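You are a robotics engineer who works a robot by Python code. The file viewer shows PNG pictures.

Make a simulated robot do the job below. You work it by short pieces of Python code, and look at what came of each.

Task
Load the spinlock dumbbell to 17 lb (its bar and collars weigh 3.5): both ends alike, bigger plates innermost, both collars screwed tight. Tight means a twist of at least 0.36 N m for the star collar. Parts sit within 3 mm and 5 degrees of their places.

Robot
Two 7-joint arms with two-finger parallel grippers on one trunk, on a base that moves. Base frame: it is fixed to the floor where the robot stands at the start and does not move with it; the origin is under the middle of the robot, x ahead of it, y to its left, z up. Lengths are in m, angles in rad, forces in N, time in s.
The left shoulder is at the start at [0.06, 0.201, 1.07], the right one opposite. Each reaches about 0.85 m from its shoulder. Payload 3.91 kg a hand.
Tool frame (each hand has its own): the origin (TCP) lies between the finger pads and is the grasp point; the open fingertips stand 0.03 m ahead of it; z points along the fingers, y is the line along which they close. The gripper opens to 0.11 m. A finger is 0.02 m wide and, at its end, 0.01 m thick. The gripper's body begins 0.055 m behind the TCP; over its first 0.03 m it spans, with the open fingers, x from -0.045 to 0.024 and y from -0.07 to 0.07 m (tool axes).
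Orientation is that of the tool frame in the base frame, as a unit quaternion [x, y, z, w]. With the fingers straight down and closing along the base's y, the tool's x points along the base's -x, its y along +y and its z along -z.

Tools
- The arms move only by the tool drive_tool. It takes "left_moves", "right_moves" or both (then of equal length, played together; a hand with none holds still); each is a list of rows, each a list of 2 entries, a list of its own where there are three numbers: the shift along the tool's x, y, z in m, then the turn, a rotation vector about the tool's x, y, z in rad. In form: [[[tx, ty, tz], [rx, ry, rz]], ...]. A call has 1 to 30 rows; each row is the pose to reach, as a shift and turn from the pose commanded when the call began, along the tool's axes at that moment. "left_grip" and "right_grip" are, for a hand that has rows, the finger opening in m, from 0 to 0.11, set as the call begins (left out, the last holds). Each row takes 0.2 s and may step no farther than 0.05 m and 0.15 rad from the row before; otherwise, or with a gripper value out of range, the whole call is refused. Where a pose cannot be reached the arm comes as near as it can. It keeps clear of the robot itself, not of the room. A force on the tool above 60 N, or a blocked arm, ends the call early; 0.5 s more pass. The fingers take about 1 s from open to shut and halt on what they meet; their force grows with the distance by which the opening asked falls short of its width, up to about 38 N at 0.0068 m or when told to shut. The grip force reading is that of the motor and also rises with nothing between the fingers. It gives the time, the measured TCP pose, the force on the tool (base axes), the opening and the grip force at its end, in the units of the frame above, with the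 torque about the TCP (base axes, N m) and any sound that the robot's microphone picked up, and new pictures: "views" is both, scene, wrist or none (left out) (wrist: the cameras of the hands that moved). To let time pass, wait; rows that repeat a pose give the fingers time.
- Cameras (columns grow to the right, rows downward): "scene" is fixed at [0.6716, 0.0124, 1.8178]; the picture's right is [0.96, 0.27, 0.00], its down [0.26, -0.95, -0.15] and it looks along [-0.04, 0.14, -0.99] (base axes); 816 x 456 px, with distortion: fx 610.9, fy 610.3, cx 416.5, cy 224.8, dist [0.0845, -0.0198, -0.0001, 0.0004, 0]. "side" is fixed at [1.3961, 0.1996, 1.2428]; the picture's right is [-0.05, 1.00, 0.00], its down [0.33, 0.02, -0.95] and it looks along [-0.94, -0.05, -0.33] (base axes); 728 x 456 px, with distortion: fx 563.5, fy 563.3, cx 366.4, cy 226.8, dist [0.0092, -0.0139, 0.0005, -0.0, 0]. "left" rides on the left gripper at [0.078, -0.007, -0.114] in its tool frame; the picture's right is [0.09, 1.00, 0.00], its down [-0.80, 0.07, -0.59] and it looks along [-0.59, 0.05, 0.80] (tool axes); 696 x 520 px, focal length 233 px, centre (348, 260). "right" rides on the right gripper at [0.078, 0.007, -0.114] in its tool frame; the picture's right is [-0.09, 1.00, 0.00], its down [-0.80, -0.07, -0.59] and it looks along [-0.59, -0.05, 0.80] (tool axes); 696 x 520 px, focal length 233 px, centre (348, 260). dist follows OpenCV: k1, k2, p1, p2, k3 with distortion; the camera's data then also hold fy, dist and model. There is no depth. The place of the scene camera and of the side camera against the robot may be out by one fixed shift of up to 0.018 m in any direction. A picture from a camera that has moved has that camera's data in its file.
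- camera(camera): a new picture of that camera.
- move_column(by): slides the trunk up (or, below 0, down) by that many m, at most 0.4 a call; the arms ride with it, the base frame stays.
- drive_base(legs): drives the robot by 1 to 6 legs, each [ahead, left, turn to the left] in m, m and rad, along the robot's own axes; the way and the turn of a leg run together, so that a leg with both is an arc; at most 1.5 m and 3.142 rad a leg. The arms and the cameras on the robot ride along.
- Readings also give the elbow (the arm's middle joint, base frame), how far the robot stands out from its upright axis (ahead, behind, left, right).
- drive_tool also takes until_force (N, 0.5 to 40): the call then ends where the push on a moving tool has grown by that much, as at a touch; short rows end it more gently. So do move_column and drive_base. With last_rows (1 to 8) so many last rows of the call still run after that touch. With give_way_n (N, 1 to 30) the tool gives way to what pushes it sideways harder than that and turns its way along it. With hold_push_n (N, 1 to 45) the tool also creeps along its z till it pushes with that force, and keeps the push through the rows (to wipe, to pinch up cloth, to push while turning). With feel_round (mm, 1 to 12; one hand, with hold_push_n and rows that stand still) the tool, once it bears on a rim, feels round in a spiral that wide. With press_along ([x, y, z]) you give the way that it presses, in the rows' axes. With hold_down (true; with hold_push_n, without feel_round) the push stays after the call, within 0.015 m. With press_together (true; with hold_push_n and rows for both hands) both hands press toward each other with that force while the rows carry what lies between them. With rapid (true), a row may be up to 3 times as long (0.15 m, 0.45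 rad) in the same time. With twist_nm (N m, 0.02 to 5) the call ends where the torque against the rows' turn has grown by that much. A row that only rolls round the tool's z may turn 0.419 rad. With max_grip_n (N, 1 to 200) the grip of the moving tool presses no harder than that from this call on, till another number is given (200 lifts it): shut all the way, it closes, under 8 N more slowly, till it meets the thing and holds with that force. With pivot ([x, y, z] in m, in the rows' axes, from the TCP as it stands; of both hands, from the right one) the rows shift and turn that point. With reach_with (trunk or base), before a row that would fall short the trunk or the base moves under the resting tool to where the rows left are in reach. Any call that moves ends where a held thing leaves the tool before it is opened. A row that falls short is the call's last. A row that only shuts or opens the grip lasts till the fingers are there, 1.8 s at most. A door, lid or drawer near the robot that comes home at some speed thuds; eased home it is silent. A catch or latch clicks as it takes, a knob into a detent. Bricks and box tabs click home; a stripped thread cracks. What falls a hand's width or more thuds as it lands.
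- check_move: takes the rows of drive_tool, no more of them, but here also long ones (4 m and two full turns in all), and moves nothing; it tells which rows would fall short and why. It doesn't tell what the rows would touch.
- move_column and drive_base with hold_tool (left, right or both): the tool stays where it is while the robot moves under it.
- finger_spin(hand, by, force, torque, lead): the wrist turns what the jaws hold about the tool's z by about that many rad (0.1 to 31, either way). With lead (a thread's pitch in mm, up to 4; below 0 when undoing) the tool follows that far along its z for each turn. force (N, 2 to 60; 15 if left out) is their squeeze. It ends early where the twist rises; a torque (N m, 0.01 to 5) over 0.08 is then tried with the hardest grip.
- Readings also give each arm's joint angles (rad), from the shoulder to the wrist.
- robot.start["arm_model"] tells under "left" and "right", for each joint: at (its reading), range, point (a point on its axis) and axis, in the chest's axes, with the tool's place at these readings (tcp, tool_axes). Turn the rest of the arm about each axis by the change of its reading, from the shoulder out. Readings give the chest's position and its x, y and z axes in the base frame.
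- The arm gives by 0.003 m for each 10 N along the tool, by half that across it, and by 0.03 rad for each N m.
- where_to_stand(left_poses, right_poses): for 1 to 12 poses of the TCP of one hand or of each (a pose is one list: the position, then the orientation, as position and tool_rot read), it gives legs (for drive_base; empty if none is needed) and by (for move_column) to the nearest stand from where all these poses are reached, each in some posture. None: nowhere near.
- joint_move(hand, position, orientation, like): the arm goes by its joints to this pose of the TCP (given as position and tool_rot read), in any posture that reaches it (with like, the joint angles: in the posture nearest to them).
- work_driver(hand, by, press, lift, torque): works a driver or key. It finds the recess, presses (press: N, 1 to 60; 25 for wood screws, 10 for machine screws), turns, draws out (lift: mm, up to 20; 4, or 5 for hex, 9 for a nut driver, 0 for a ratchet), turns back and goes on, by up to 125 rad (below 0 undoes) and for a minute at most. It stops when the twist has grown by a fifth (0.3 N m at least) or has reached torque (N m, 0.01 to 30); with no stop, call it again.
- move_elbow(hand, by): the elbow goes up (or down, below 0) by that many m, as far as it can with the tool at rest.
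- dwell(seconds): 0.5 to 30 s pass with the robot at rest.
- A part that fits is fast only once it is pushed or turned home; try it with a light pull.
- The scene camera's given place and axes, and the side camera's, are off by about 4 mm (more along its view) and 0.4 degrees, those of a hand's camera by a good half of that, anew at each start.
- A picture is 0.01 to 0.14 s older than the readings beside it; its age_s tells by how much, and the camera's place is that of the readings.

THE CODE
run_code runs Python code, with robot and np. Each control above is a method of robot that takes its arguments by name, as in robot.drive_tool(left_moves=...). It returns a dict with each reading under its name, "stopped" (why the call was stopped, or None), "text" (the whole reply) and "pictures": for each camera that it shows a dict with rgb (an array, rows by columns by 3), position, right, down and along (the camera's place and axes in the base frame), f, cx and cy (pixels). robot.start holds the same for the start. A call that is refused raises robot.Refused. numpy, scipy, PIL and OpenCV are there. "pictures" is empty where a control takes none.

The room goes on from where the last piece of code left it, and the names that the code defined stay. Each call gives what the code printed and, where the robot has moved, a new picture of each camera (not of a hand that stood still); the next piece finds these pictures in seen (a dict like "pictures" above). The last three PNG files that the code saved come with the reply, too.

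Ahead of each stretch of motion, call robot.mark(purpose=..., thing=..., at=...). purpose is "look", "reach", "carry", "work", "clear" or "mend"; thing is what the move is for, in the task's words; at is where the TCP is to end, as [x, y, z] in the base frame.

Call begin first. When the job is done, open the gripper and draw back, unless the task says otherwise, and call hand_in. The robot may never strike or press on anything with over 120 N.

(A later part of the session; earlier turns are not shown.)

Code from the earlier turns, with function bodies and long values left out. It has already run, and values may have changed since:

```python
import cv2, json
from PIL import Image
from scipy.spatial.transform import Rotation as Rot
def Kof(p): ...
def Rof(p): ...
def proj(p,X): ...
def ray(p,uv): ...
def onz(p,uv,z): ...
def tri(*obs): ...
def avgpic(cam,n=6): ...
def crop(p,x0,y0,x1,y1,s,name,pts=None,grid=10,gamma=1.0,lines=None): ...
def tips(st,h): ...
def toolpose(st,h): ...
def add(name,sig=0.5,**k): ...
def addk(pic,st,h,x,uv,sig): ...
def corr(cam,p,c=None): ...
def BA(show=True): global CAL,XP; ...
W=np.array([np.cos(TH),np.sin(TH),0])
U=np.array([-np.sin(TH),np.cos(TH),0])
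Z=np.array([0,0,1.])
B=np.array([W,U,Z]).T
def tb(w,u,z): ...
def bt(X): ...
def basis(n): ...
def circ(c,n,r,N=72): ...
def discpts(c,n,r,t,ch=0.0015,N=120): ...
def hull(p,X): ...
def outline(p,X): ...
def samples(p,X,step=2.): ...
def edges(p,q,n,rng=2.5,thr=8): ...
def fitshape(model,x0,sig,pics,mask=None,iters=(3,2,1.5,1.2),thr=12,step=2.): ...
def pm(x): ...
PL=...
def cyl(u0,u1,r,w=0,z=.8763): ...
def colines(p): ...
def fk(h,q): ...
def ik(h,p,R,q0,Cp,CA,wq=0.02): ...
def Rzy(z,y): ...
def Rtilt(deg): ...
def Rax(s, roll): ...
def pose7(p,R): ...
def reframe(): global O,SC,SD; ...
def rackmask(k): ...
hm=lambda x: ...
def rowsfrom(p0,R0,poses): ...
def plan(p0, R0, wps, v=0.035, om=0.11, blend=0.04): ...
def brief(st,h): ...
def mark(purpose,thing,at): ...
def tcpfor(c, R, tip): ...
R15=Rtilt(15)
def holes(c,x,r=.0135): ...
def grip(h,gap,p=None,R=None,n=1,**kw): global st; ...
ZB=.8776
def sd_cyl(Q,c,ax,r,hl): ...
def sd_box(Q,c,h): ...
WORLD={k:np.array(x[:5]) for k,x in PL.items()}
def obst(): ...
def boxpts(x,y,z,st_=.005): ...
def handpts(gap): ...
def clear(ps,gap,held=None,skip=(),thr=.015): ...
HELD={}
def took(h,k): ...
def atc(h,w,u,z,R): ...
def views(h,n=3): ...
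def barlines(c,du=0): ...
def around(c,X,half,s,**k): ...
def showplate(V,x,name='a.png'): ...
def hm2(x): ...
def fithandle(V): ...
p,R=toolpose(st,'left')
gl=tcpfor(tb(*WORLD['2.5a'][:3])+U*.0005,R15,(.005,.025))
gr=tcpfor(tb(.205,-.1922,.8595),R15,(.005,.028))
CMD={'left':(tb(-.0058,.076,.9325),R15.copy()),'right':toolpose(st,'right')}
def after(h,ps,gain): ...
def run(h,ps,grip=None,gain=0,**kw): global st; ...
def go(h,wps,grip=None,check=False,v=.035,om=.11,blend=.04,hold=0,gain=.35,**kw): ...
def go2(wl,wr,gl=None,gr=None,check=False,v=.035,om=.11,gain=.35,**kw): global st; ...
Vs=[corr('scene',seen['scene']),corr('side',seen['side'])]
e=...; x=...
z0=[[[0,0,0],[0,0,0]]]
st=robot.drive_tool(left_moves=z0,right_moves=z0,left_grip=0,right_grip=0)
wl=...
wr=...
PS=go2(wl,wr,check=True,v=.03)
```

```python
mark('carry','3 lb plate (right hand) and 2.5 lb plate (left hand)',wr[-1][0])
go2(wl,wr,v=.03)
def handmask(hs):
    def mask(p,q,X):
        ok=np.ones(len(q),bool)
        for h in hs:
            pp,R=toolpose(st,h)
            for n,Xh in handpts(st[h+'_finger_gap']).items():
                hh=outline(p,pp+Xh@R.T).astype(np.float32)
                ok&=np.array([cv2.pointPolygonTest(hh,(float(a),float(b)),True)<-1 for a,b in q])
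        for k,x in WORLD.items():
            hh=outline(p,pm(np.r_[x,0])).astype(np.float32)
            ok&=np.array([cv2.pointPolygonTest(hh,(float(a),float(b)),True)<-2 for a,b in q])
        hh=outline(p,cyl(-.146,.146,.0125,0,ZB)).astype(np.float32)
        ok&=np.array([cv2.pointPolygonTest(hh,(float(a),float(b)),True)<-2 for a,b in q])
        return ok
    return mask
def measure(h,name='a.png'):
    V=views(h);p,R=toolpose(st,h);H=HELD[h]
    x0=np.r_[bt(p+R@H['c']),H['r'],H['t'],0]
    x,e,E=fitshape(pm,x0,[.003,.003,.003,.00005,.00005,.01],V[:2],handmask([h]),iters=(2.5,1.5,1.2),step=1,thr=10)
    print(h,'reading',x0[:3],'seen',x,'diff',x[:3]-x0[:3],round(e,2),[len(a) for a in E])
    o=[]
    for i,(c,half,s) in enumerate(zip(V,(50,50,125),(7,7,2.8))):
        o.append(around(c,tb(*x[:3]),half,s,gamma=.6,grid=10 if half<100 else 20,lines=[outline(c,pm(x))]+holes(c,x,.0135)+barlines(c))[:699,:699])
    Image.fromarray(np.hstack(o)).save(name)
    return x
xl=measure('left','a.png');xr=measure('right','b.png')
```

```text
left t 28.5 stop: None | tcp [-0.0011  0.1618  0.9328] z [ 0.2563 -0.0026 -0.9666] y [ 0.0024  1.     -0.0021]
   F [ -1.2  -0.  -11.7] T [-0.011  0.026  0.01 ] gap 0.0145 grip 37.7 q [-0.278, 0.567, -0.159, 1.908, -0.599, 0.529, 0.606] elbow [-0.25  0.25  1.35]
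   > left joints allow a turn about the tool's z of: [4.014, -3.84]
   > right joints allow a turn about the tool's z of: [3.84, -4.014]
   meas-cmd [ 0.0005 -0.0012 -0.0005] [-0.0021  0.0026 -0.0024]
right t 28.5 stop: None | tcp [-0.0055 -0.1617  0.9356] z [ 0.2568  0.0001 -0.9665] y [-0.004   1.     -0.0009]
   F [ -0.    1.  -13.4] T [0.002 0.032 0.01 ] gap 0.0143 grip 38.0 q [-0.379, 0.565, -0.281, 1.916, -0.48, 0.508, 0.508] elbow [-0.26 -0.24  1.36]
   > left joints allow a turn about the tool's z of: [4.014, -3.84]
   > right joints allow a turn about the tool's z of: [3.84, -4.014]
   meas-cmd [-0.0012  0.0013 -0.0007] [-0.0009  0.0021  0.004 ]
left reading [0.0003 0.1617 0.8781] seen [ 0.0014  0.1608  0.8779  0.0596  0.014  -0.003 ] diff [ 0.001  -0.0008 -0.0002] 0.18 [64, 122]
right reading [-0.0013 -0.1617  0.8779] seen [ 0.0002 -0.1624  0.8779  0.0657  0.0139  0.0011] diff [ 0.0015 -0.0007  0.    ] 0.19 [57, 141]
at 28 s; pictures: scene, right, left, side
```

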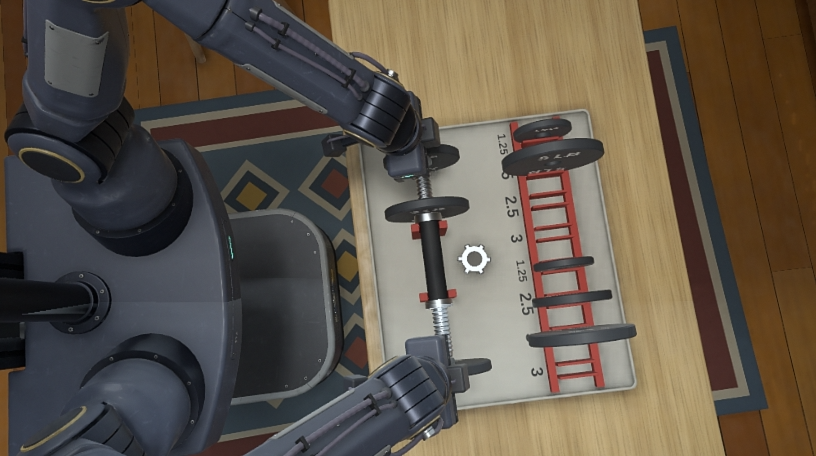

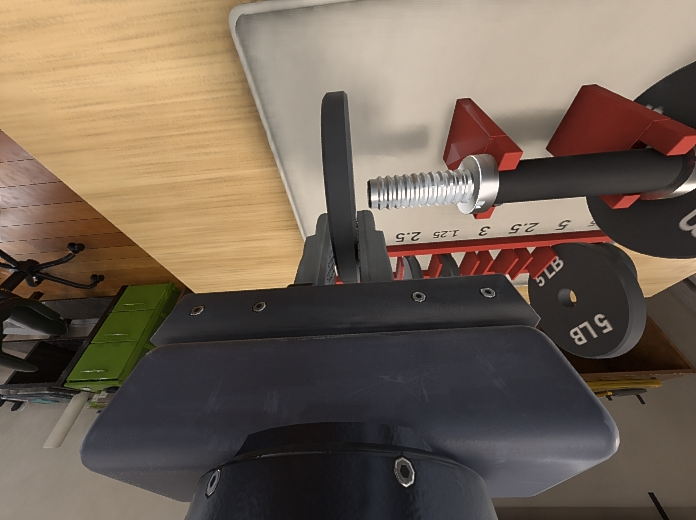

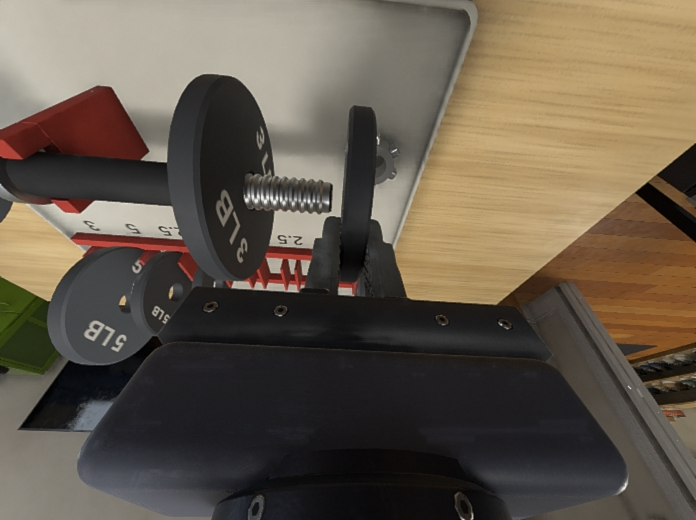

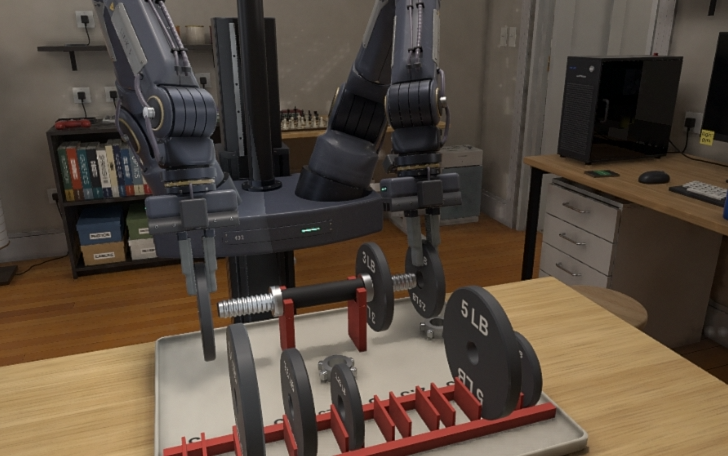

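```python
def slide(h,x,uend,wt=.0002,zt=.8768,force=8,**kw):
    s=1 if h=='left' else -1
    p,R=CMD[h];d=W*(wt-x[0])+Z*(zt-x[2])
    wp=[(p+d-U*s*.004,R,.002),(p+d+U*(s*uend-x[1]),R)]
    mark('carry',HELD[h]['k'][:-1]+' lb plate',wp[-1][0])
    go(h,wp,v=.005,until_force=force,gain=0,**kw)
    p,R=toolpose(st,h);print('plate',bt(p+R@HELD[h]['c']))
slide('right',xr,.0775,wt=.0004)
```

```text
right t 33.0 stop: None | tcp [-0.0048 -0.079   0.9348] z [ 0.2598 -0.0045 -0.9657] y [-0.0034  1.     -0.0056]
   F [  0.7  -3.3 -13.3] T [-0.118  0.081  0.01 ] gap 0.0143 grip 37.8 q [-0.579, 0.681, -0.288, 1.848, -0.469, 0.55, 0.705] elbow [-0.25 -0.18  1.35]
   > right joints allow a turn about the tool's z of: [3.491, -4.189]
   meas-cmd [-0.0003 -0.0014 -0.0001] [-0.0053 -0.0017  0.002 ]
plate [-0.0004 -0.0793  0.8771]
at 33 s; pictures: scene, right, side
```

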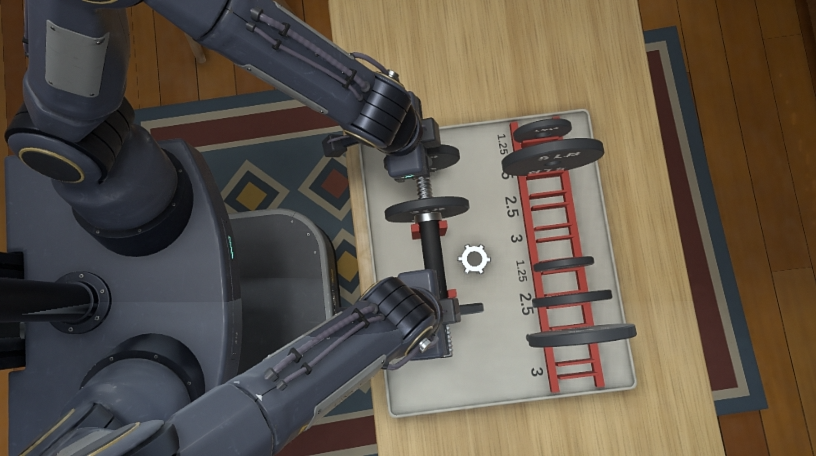

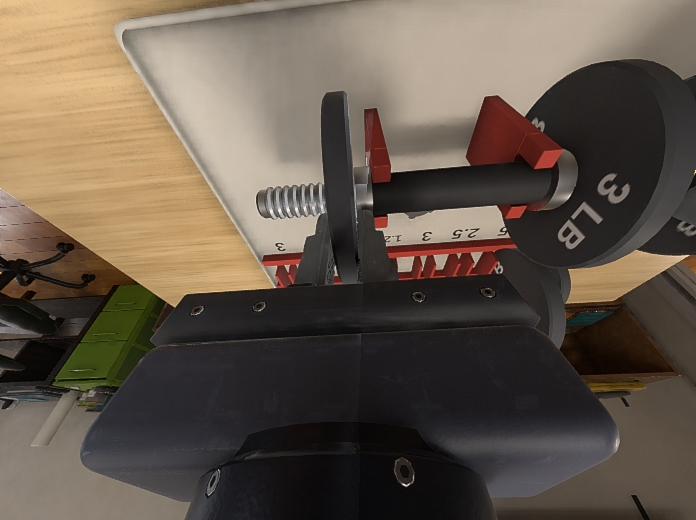

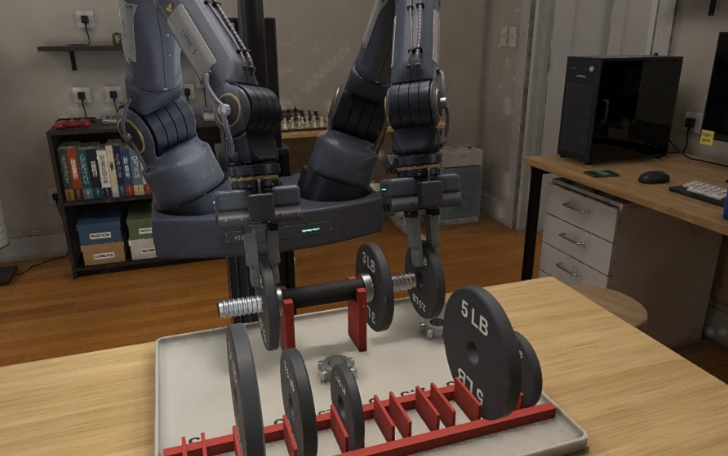

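```python
mark('clear','3 lb plate',toolpose(st,'right')[0])
grip('right',.036)
WORLD['3b']=np.array([0,-.0795,ZB-.001,.0657,.014])
xl=measure('left','a.png')
slide('left',xl,.1125,wt=.0003)
```

```text
right t 34.4 stop: None | tcp [-0.0047 -0.0764  0.935 ] z [ 0.2575  0.0038 -0.9663] y [-0.0026  1.      0.0032]
   F [-0.1  1.  -0.2] T [-0.02  0.03 -0.01] gap 0.0363 grip 0.1 q [-0.571, 0.681, -0.281, 1.85, -0.464, 0.543, 0.7] elbow [-0.25 -0.18  1.35]
   > left_mean force: [-0.22, -0.02, -11.12]
   > right_mean force: [0.24, -0.92, -2.38]
   > right joints allow a turn about the tool's z of: [3.491, -4.189]
left reading [0.0001 0.1605 0.8779] seen [ 0.0015  0.1612  0.8769  0.0596  0.014  -0.0021] diff [ 0.0015  0.0007 -0.001 ] 0.19 [63, 124]
left t 37.4 stop: None | tcp [-0.0023  0.1143  0.9325] z [ 0.2563 -0.0026 -0.9666] y [ 0.0024  1.     -0.0021]
   F [  0.6  -0.1 -11.3] T [-0.007  0.035  0.02 ] gap 0.0145 grip 38.1 q [-0.4, 0.628, -0.168, 1.88, -0.6, 0.55, 0.73] elbow [-0.25  0.22  1.36]
   > left joints allow a turn about the tool's z of: [4.189, -3.665]
   meas-cmd [ 0.0004  0.0004 -0.0005] [-0.0013  0.0017 -0.0016]
plate [-0.0008  0.1142  0.8778]
at 37 s; pictures: scene, right, left, side
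```

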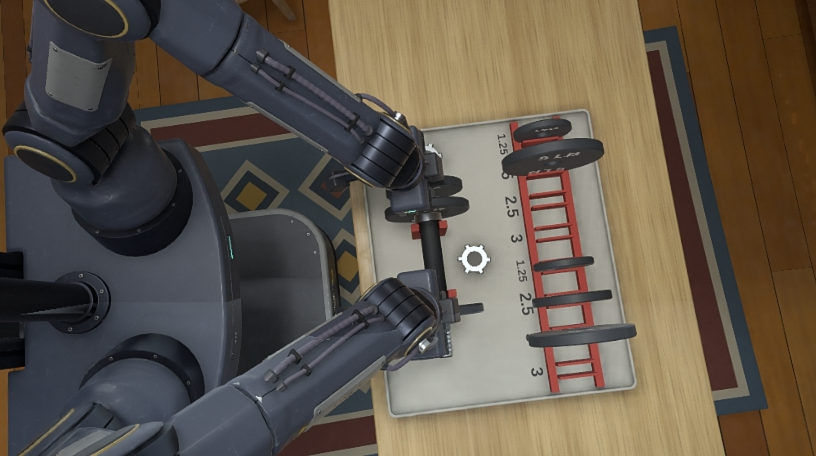

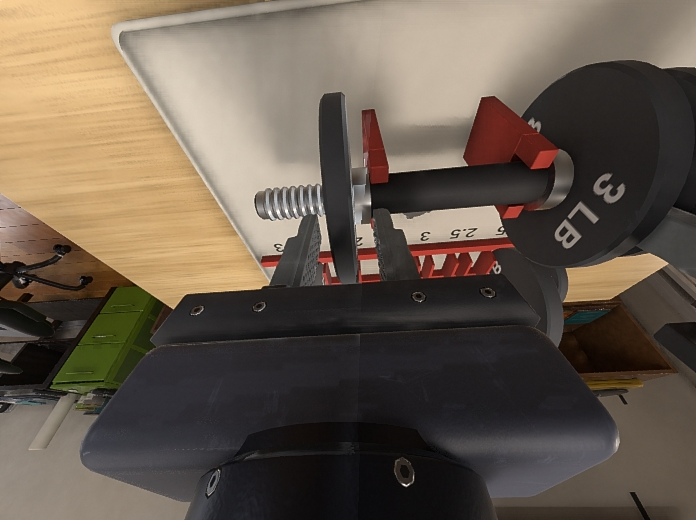

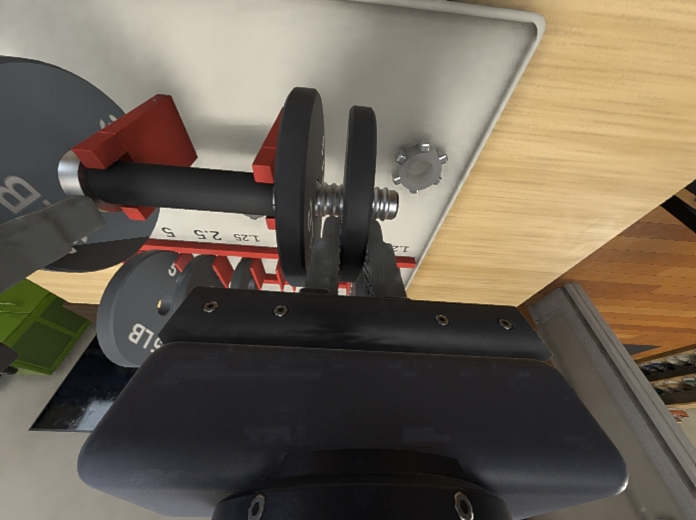

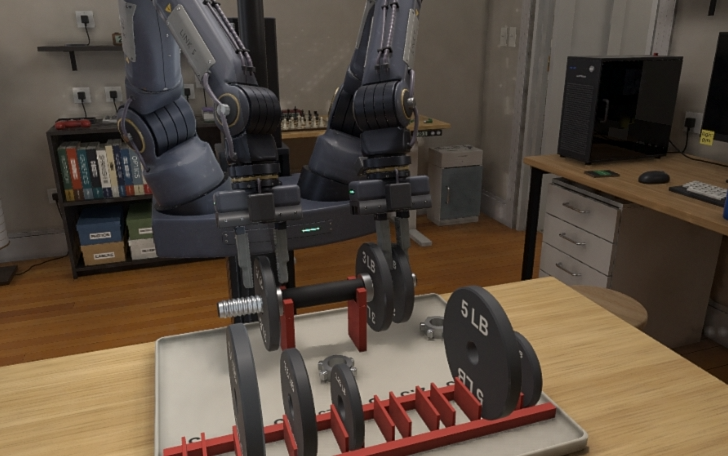

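```python
mark('clear','2.5 lb plate',toolpose(st,'left')[0])
grip('left',.0215)
WORLD['2.5a']=np.array([0,.1142,ZB-.001,.0596,.014])
p,R=CMD['left']
gr=tcpfor(tb(*WORLD['2.5b'][:3])+U*.001,R15,(.005,.025))
wl=[(p+Z*.052,R15)]
wr=[(CMD['right'][0]+Z*.085-W*.005,R15,.04),(gr+Z*.12-W*.02,R15,.06),(gr,R15)]
PS=go2(wl,wr,check=True);clear(PS['left'],.0215);clear(PS['right'],.036)
mark('reach','2.5 lb plates',gr)
go2(wl,wr)
```

```text
left t 38.5 stop: None | tcp [-0.002   0.1143  0.9323] z [ 0.2559 -0.0046 -0.9667] y [ 0.0027  1.     -0.004 ]
   F [-0.5  0.6 -0.3] T [ 0.024 -0.021 -0.02 ] gap 0.0218 grip 0.0 q [-0.398, 0.63, -0.166, 1.876, -0.599, 0.55, 0.726] elbow [-0.24  0.22  1.35]
   > left_mean force: [-0.29, 0.29, -3.08]
   > right_mean force: [-0.06, -0.01, 0.18]
   > left joints allow a turn about the tool's z of: [4.189, -3.665]
13 every row is in reach
clearances {('finger', '3a'): (0.0021, 0.0), ('finger', '2.5a'): (0.0034, 0.0), ('finger', 'bar'): (0.0134, 0.0)}
clearances {('finger', '3b'): (0.0091, 0.0), ('finger', '2.5b'): (0.01, 10.0), ('finger', '5b'): (0.0134, 12.0), ('body', '5b'): (0.0095, 12.0)}
left t 41.5 stop: None | tcp [-0.0033  0.1138  0.984 ] z [ 0.2559 -0.0046 -0.9667] y [ 0.0027  1.     -0.004 ]
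   F [ 0.2 -0.3  0.9] T [0.022 0.002 0.04 ] gap 0.0218 grip 0.1 q [-0.41, 0.518, -0.122, 1.838, -0.545, 0.705, 0.667] elbow [-0.27  0.24  1.37]
   > left joints allow a turn about the tool's z of: [4.014, -3.665]
   > right joints allow a turn about the tool's z of: [2.967, -3.665]
   meas-cmd [-0.0006 -0.0001 -0.001 ] [-0.004   0.003  -0.0027]
right t 41.5 stop: None | tcp [ 0.2027 -0.0813  0.9069] z [ 0.2624 -0.0024 -0.965 ] y [ 0.0062  1.     -0.0007]
   F [0.5 0.8 0.5] T [-0.008 -0.018  0.02 ] gap 0.0363 grip 0.0 q [-0.283, 1.171, -0.169, 0.883, -0.3, 0.922, 0.351] elbow [-0.13 -0.17  1.22]
   > left joints allow a turn about the tool's z of: [4.014, -3.665]
   > right joints allow a turn about the tool's z of: [2.967, -3.665]
   meas-cmd [ 0.0006 -0.0005 -0.0001] [-0.0008 -0.0037 -0.0062]
at 41 s; pictures: scene, right, left, side
```

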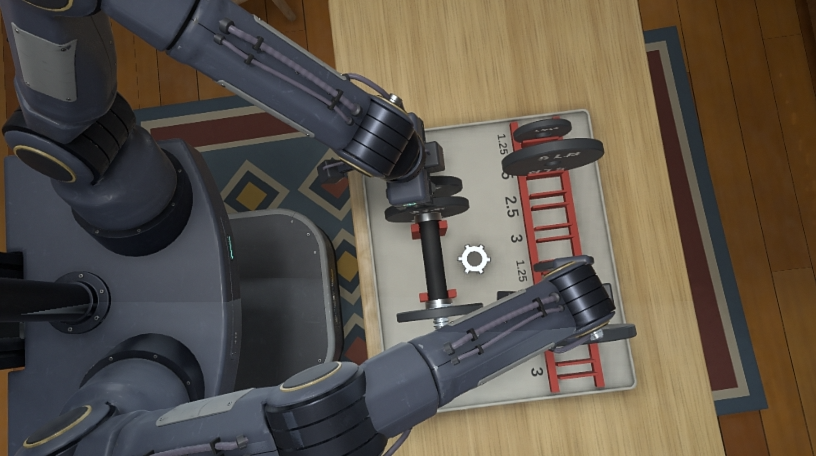

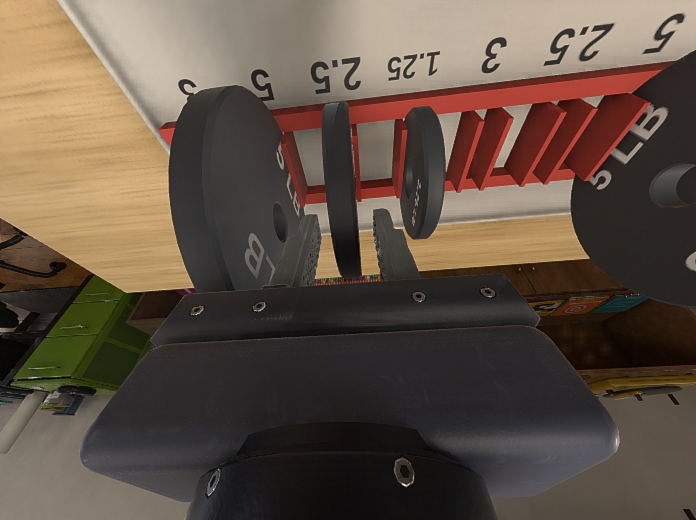

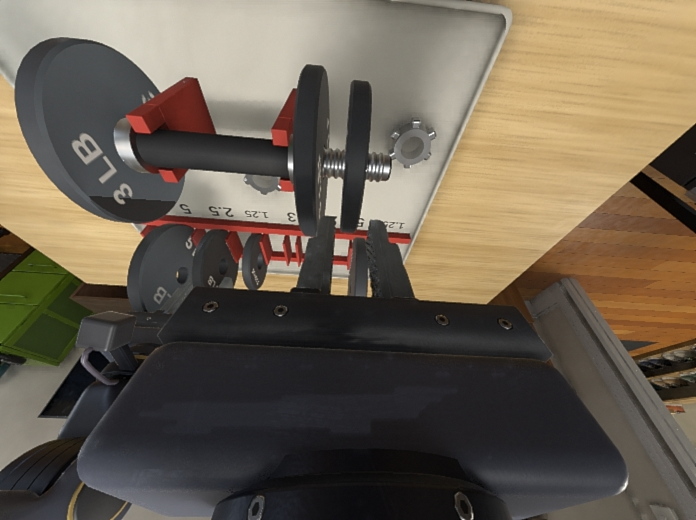

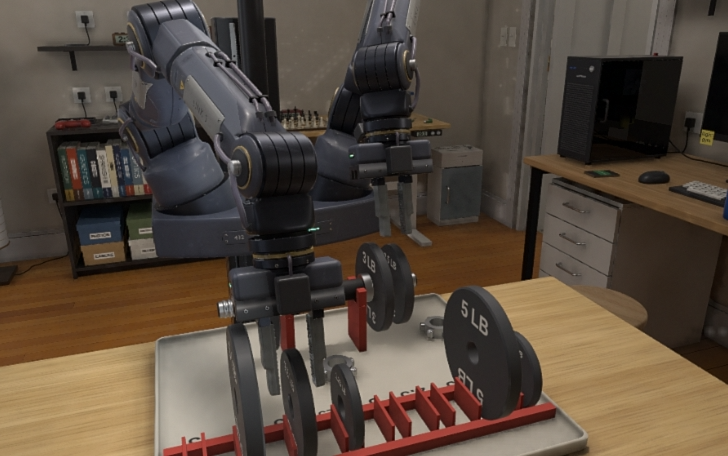

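```python
def straddle(h,uc,gap,dry=False):
    s=1 if h=='left' else -1
    p,R=CMD[h];g=tcpfor(tb(0,s*uc,ZB),R15,(.003,.0265))
    top=g+Z*(p[2]-g[2])
    ps=plan(p,R,[(top,R15,.008),(g,R15)],v=.0075)
    clear(ps[5:],gap)
    if dry: return
    mark('reach','plates on the bar',g)
    run(h,ps,gap,.2)
straddle('left',.0862,.085)
```

```text
clearances {('finger', '2.5a'): (0.0075, 7.0), ('finger', 'bar'): (0.0098, 7.0)}
left t 44.3 stop: None | tcp [-0.005   0.0849  0.9336] z [ 0.2606 -0.0011 -0.9654] y [-0.      1.     -0.0012]
   F [ 0.3 -0.2 -0.7] T [-0.038 -0.039  0.01 ] gap 0.0854 grip 0.1 q [-0.469, 0.66, -0.171, 1.861, -0.6, 0.564, 0.798] elbow [-0.24  0.21  1.35]
   > left joints allow a turn about the tool's z of: [4.189, -3.491]
   meas-cmd [-0.0002 -0.0013  0.0005] [-0.0012 -0.0019  0.    ]
at 44 s; pictures: scene, left, side
```

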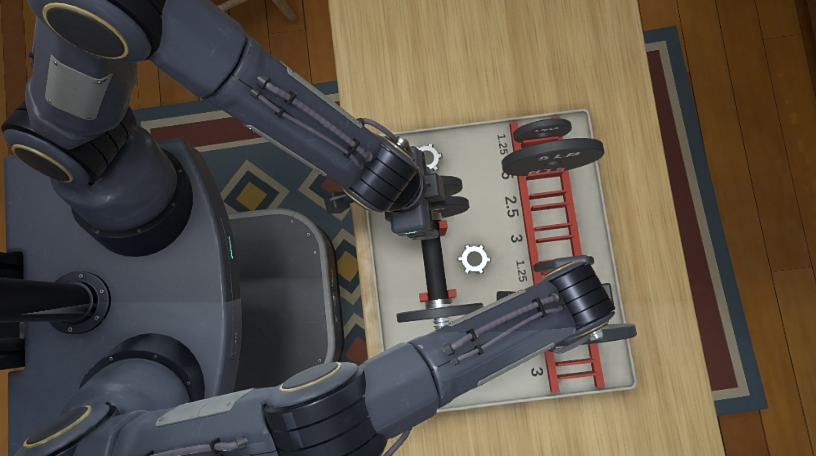

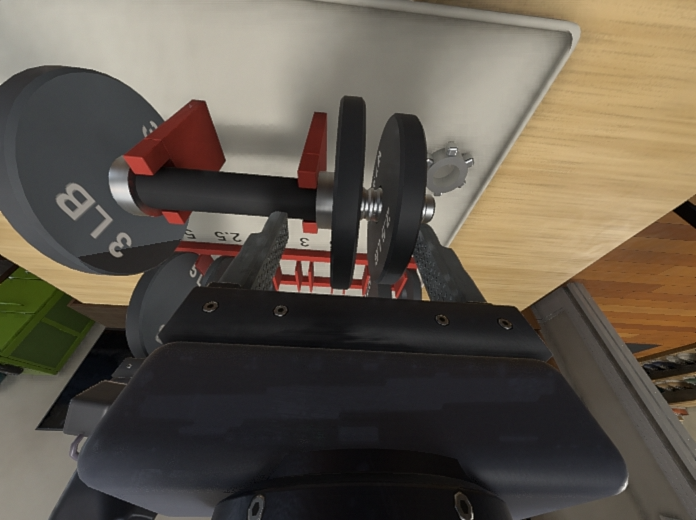

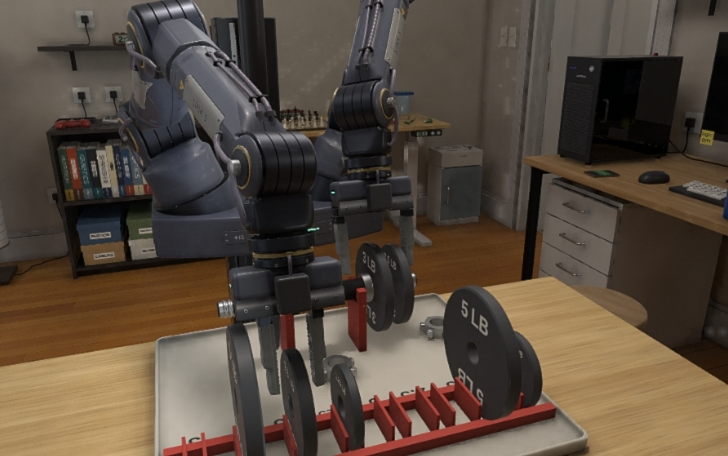

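```python
mark('work','2.5 lb plate',toolpose(st,'left')[0])
st=robot.drive_tool(left_moves=z0,right_moves=z0,left_grip=.025,right_grip=0);brief(st,'left');brief(st,'right')
```

```text
left t 45.6 stop: None | tcp [-0.0039  0.0861  0.9331] z [ 0.2613  0.003  -0.9653] y [-0.0025  1.      0.0024]
   F [0.2 3.1 2.1] T [-0.011 -0.028 -0.02 ] gap 0.0288 grip 15.0 q [-0.471, 0.66, -0.175, 1.862, -0.604, 0.562, 0.801] elbow [-0.25  0.2   1.35]
   > left_mean force: [-1.05, 1.51, 0.34]
   > right_mean force: [0.35, 0.11, 0.15]
   > left joints allow a turn about the tool's z of: [4.189, -3.491]
   > right joints allow a turn about the tool's z of: [2.967, -3.665]
right t 45.6 stop: None | tcp [ 0.2017 -0.0799  0.9059] z [ 0.2585 -0.0008 -0.966 ] y [ 0.0003  1.     -0.0008]
   F [ 1.1  0.2 -0.3] T [-0.011  0.026  0.17 ] gap 0.0146 grip 37.9 q [-0.283, 1.169, -0.168, 0.885, -0.3, 0.923, 0.346] elbow [-0.13 -0.17  1.22]
   > left_mean force: [-1.05, 1.51, 0.34]
   > right_mean force: [0.35, 0.11, 0.15]
   > left joints allow a turn about the tool's z of: [4.189, -3.491]
   > right joints allow a turn about the tool's z of: [2.967, -3.665]
at 46 s; pictures: scene, right, left, side
```

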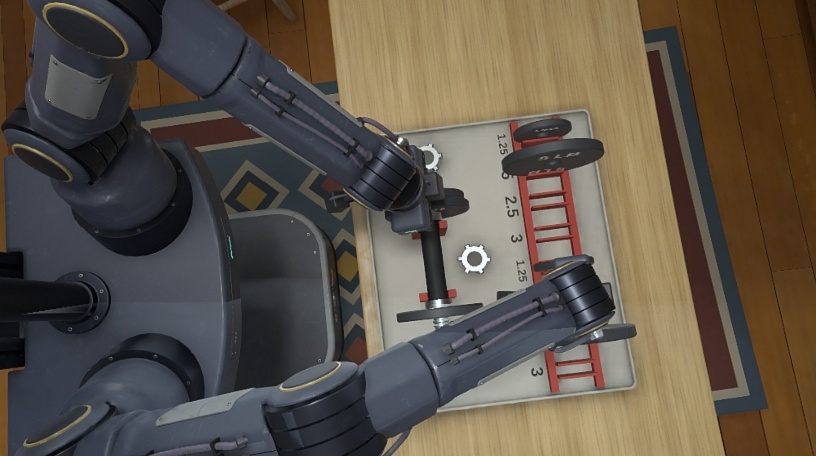

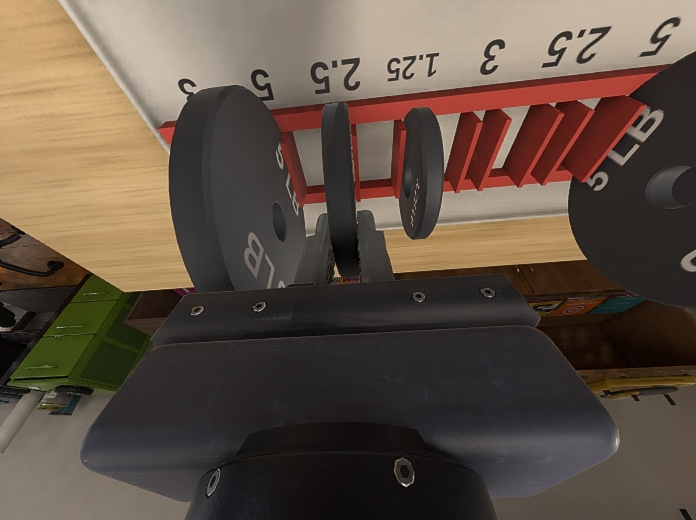

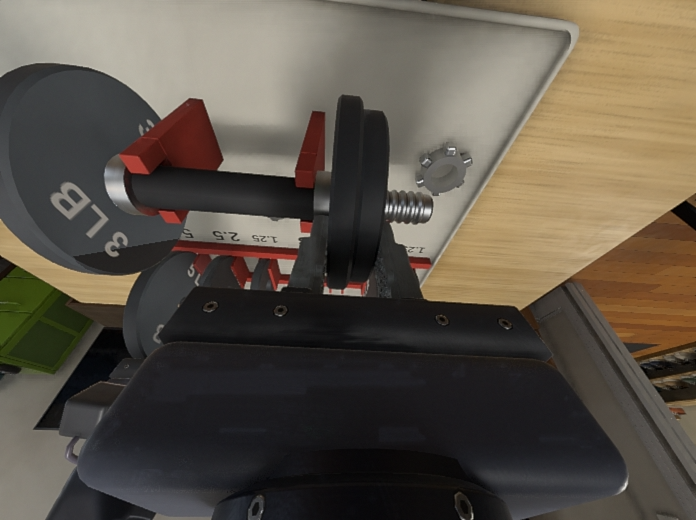

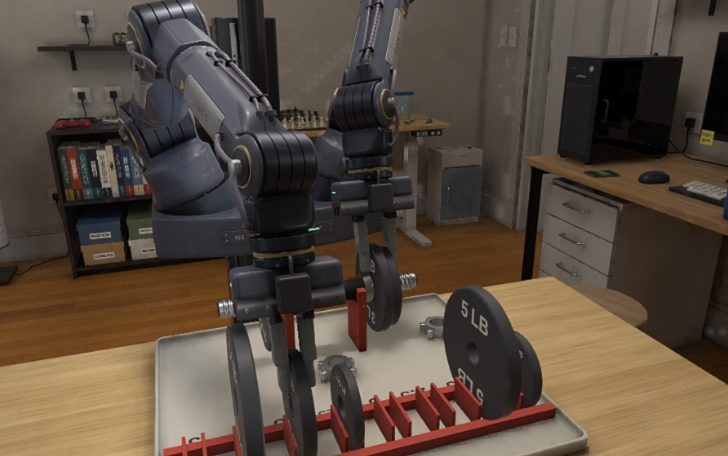

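```python
mark('clear','2.5 lb plate',toolpose(st,'left')[0])
grip('left',.041)
WORLD['2.5a']=np.array([0,.0938,ZB-.001,.0596,.0144])
took('right','2.5b')
R45=Rtilt(45)
gl=tcpfor(tb(*WORLD['1.25a'][:3])+U*.001,R45,(-.0155,.0185))
wl=[(CMD['left'][0]+Z*.08,R15,.03),(tb(.09,.1945,1.015),Rtilt(35),.05),(gl,R45)]
wr=[(atc('right',.205,-.0808,.925,R15),R15,.035),(atc('right',.075,-.083,1.035,R15),R15,.05),(atc('right',0,-.18,1.035,R15),R15,.05),(atc('right',-.001,-.163,ZB,R15),R15)]
PS=go2(wl,wr,check=True,v=.03)
clear(PS['left'],.041);clear(PS['right'],.014,HELD['right']['pts'])
Cp=np.array(st['chest position']);CA=np.array(st['chest axes']).T
q=np.array(st['left_joint angles'])
for p,R in PS['left'][::3]:
    q,e,er=ik('left',p,R,q,Cp,CA,wq=.002);print(q.round(2),round(e,4))
```

```text
left t 47.5 stop: None | tcp [-0.004   0.0856  0.9332] z [ 0.2591  0.0014 -0.9659] y [-0.0023  1.      0.0009]
   F [ 0.3 -0.  -0.1] T [-0.002 -0.032 -0.02 ] gap 0.041 grip 0.0 q [-0.469, 0.66, -0.173, 1.861, -0.6, 0.564, 0.799] elbow [-0.24  0.2   1.35]
   > left_mean force: [-0.35, 0.59, 0.59]
   > right_mean force: [0.16, 0.55, 0.49]
   > left joints allow a turn about the tool's z of: [4.189, -3.665]
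in hand [ 0.0107 -0.0017  0.0519]
19 every row is in reach
clearances {('finger', '3a'): (0.0071, 1.5), ('finger', '2.5a'): (0.0054, 0.0), ('finger', 'shoulder'): (0.012, 0.0), ('finger', '5a'): (0.0113, 18.0), ('finger', '1.25a'): (0.0138, 18.0), ('body', '5a'): (0.0049, 18.0)}
clearances {('held', 'rack'): (-0.0216, 0.0), ('held', 'bar'): (0.0101, 18.0), ('finger', 'bar'): (0.0096, 18.0)}
[-0.5   0.63 -0.17  1.87 -0.6   0.6   0.81] 0.0
[-0.51  0.52 -0.13  1.81 -0.54  0.77  0.74] 0.0
[-0.45  0.47 -0.18  1.8  -0.62  0.65  0.69] 0.0
[-0.37  0.49 -0.26  1.8  -0.72  0.43  0.67] 0.0
[-0.42  0.67 -0.46  1.76 -0.76  0.13  0.74] 0.0
[ 0.03  0.8   0.08  1.69 -2.    0.34  1.75] 0.0
[ 0.14  0.9   0.19  1.64 -2.2   0.41  1.86] 0.0
at 47 s; pictures: scene, left, side
```

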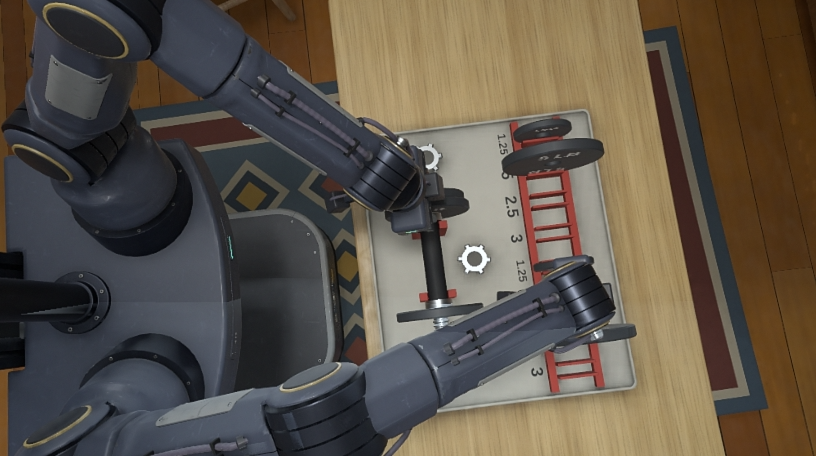

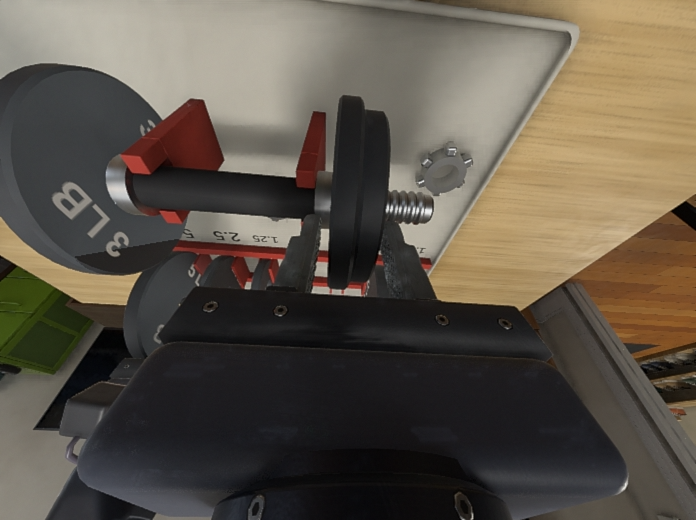

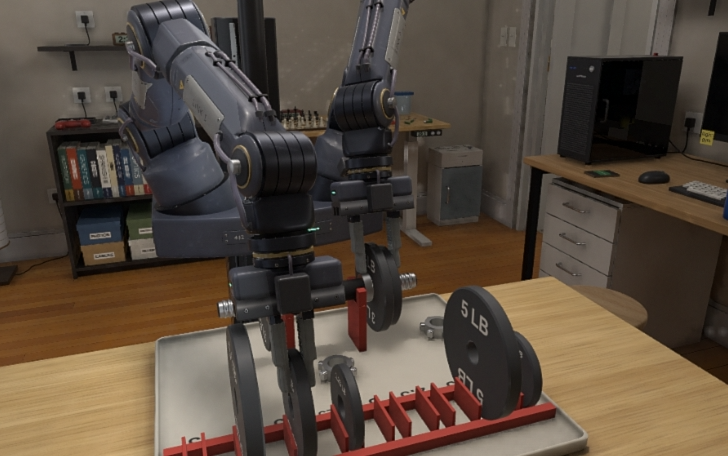

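```python
def Rrim(deg,sx): # tool x along sx*U
    a=np.radians(deg);z=W*np.sin(a)-Z*np.cos(a);x=sx*U;return np.array([x,np.cross(z,x),z]).T
RL=Rrim(10,1)
def rimtcp(c,R,s): return c+U*s*.0065-R[:,2]*.021
gl=rimtcp(tb(.2049-.001,.1935+.0008,.837),RL,1)
wl=[(CMD['left'][0]+Z*.08,R15,.025),(gl+Z*.155-W*.027,RL,.05),(gl,RL)]
PS=go2(wl,wr,check=True,v=.034,om=.125)
clear(PS['left'][:4],.041);clear(PS['left'],.11);clear(PS['right'],.014,HELD['right']['pts'])
q=np.array(st['left_joint angles'])
for p,R in PS['left'][::4]+PS['left'][-1:]:
    q,e,er=ik('left',p,R,q,Cp,CA,wq=.002);print(q.round(2),round(e,4))
```

```text
22 every row is in reach
clearances {('finger', '3a'): (0.0071, 1.0), ('finger', '2.5a'): (0.0054, 0.0)}
clearances {('finger', '1.25a'): (0.0075, 20.0), ('body', '5a'): (0.0101, 21.0), ('finger', 'rack'): (0.0117, 21.0)}
clearances {('held', 'table'): (0.0148, 0.0), ('held', 'rack'): (-0.0218, 0.0), ('held', 'bar'): (0.0101, 21.0), ('finger', 'bar'): (0.0096, 21.0)}
[-0.5   0.62 -0.17  1.86 -0.59  0.61  0.81] 0.0
[-0.41  0.52 -0.06  1.71 -0.52  0.85  0.42] 0.0
[-0.21  0.61  0.06  1.5  -0.52  0.95 -0.19] 0.0
[-0.07  0.74  0.16  1.24 -0.54  1.09 -0.79] 0.0
[ 0.02  0.94  0.21  0.98 -0.6   1.14 -1.28] 0.0
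[ 0.06  1.13  0.18  0.92 -0.63  0.99 -1.28] 0.0
[ 0.07  1.15  0.18  0.91 -0.63  0.98 -1.28] 0.0
at 47 s; pictures: scene, side
```

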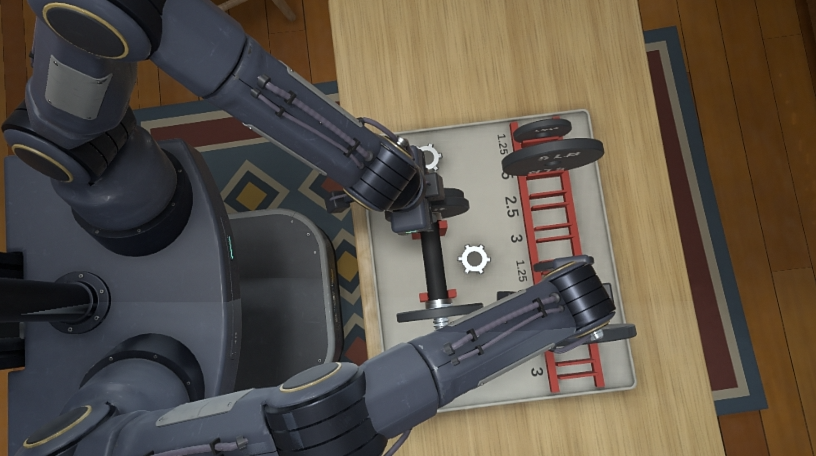

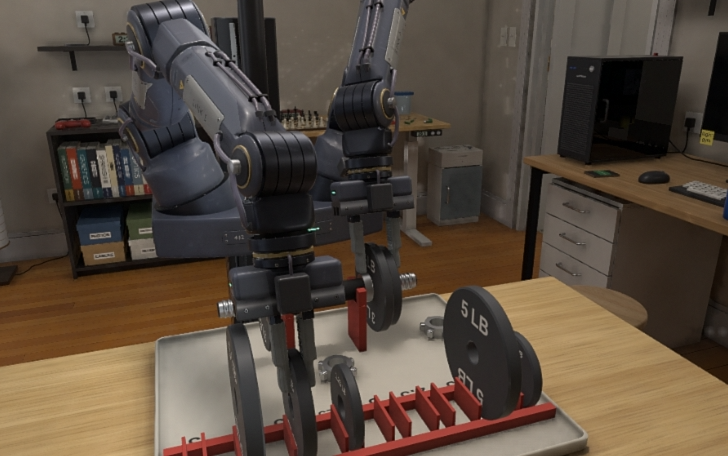

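```python
mark('carry','2.5 lb plate (right hand); left hand reaches the 1.25 lb plate',wr[-1][0])
go2(wl,wr,gl=.11,v=.034,om=.125)
xr=measure('right','a.png')
c=corr('left',avgpic('left',2))
crop(c,170,60,530,320,3,'b.png',pts=proj(c,tips(st,'left')),gamma=.6,grid=20,lines=[outline(c,pm(PL[k])) for k in ('1.25a','5a')]+holes(c,PL['1.25a']))
```

```text
left t 53.0 stop: None | tcp [0.2006 0.2004 0.8581] z [ 0.1758  0.0032 -0.9844] y [0.9844 0.0083 0.1758]
   F [0.3 0.6 0.3] T [-0.021 -0.024 -0.01 ] gap 0.1098 grip 0.2 q [0.082, 1.176, 0.192, 0.876, -0.637, 0.99, -1.288] elbow [-0.12  0.27  1.18]
   > left joints allow a turn about the tool's z of: [1.745, -4.712]
   > right joints allow a turn about the tool's z of: [3.84, -4.014]
   meas-cmd [ 0.0004 -0.0004  0.0004] [ 0.0017 -0.0022  0.0087]
right t 53.0 stop: None | tcp [-0.0048 -0.1615  0.9311] z [ 0.255   0.0022 -0.9669] y [-0.002   1.      0.0017]
   F [  0.3  -0.3 -11.6] T [-0.007  0.035  0.03 ] gap 0.0146 grip 37.9 q [-0.389, 0.579, -0.302, 1.918, -0.457, 0.49, 0.489] elbow [-0.26 -0.23  1.36]
   > left joints allow a turn about the tool's z of: [1.745, -4.712]
   > right joints allow a turn about the tool's z of: [3.84, -4.014]
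   meas-cmd [-0.0007  0.0015  0.0006] [0.0017 0.0039 0.002 ]
right reading [-0.0019 -0.1614  0.8782] seen [-0.0019 -0.1629  0.8765  0.0596  0.014   0.    ] diff [ 0.0001 -0.0014 -0.0017] 0.2 [45, 126]
at 53 s; pictures: scene, right, left, side, b.png
```

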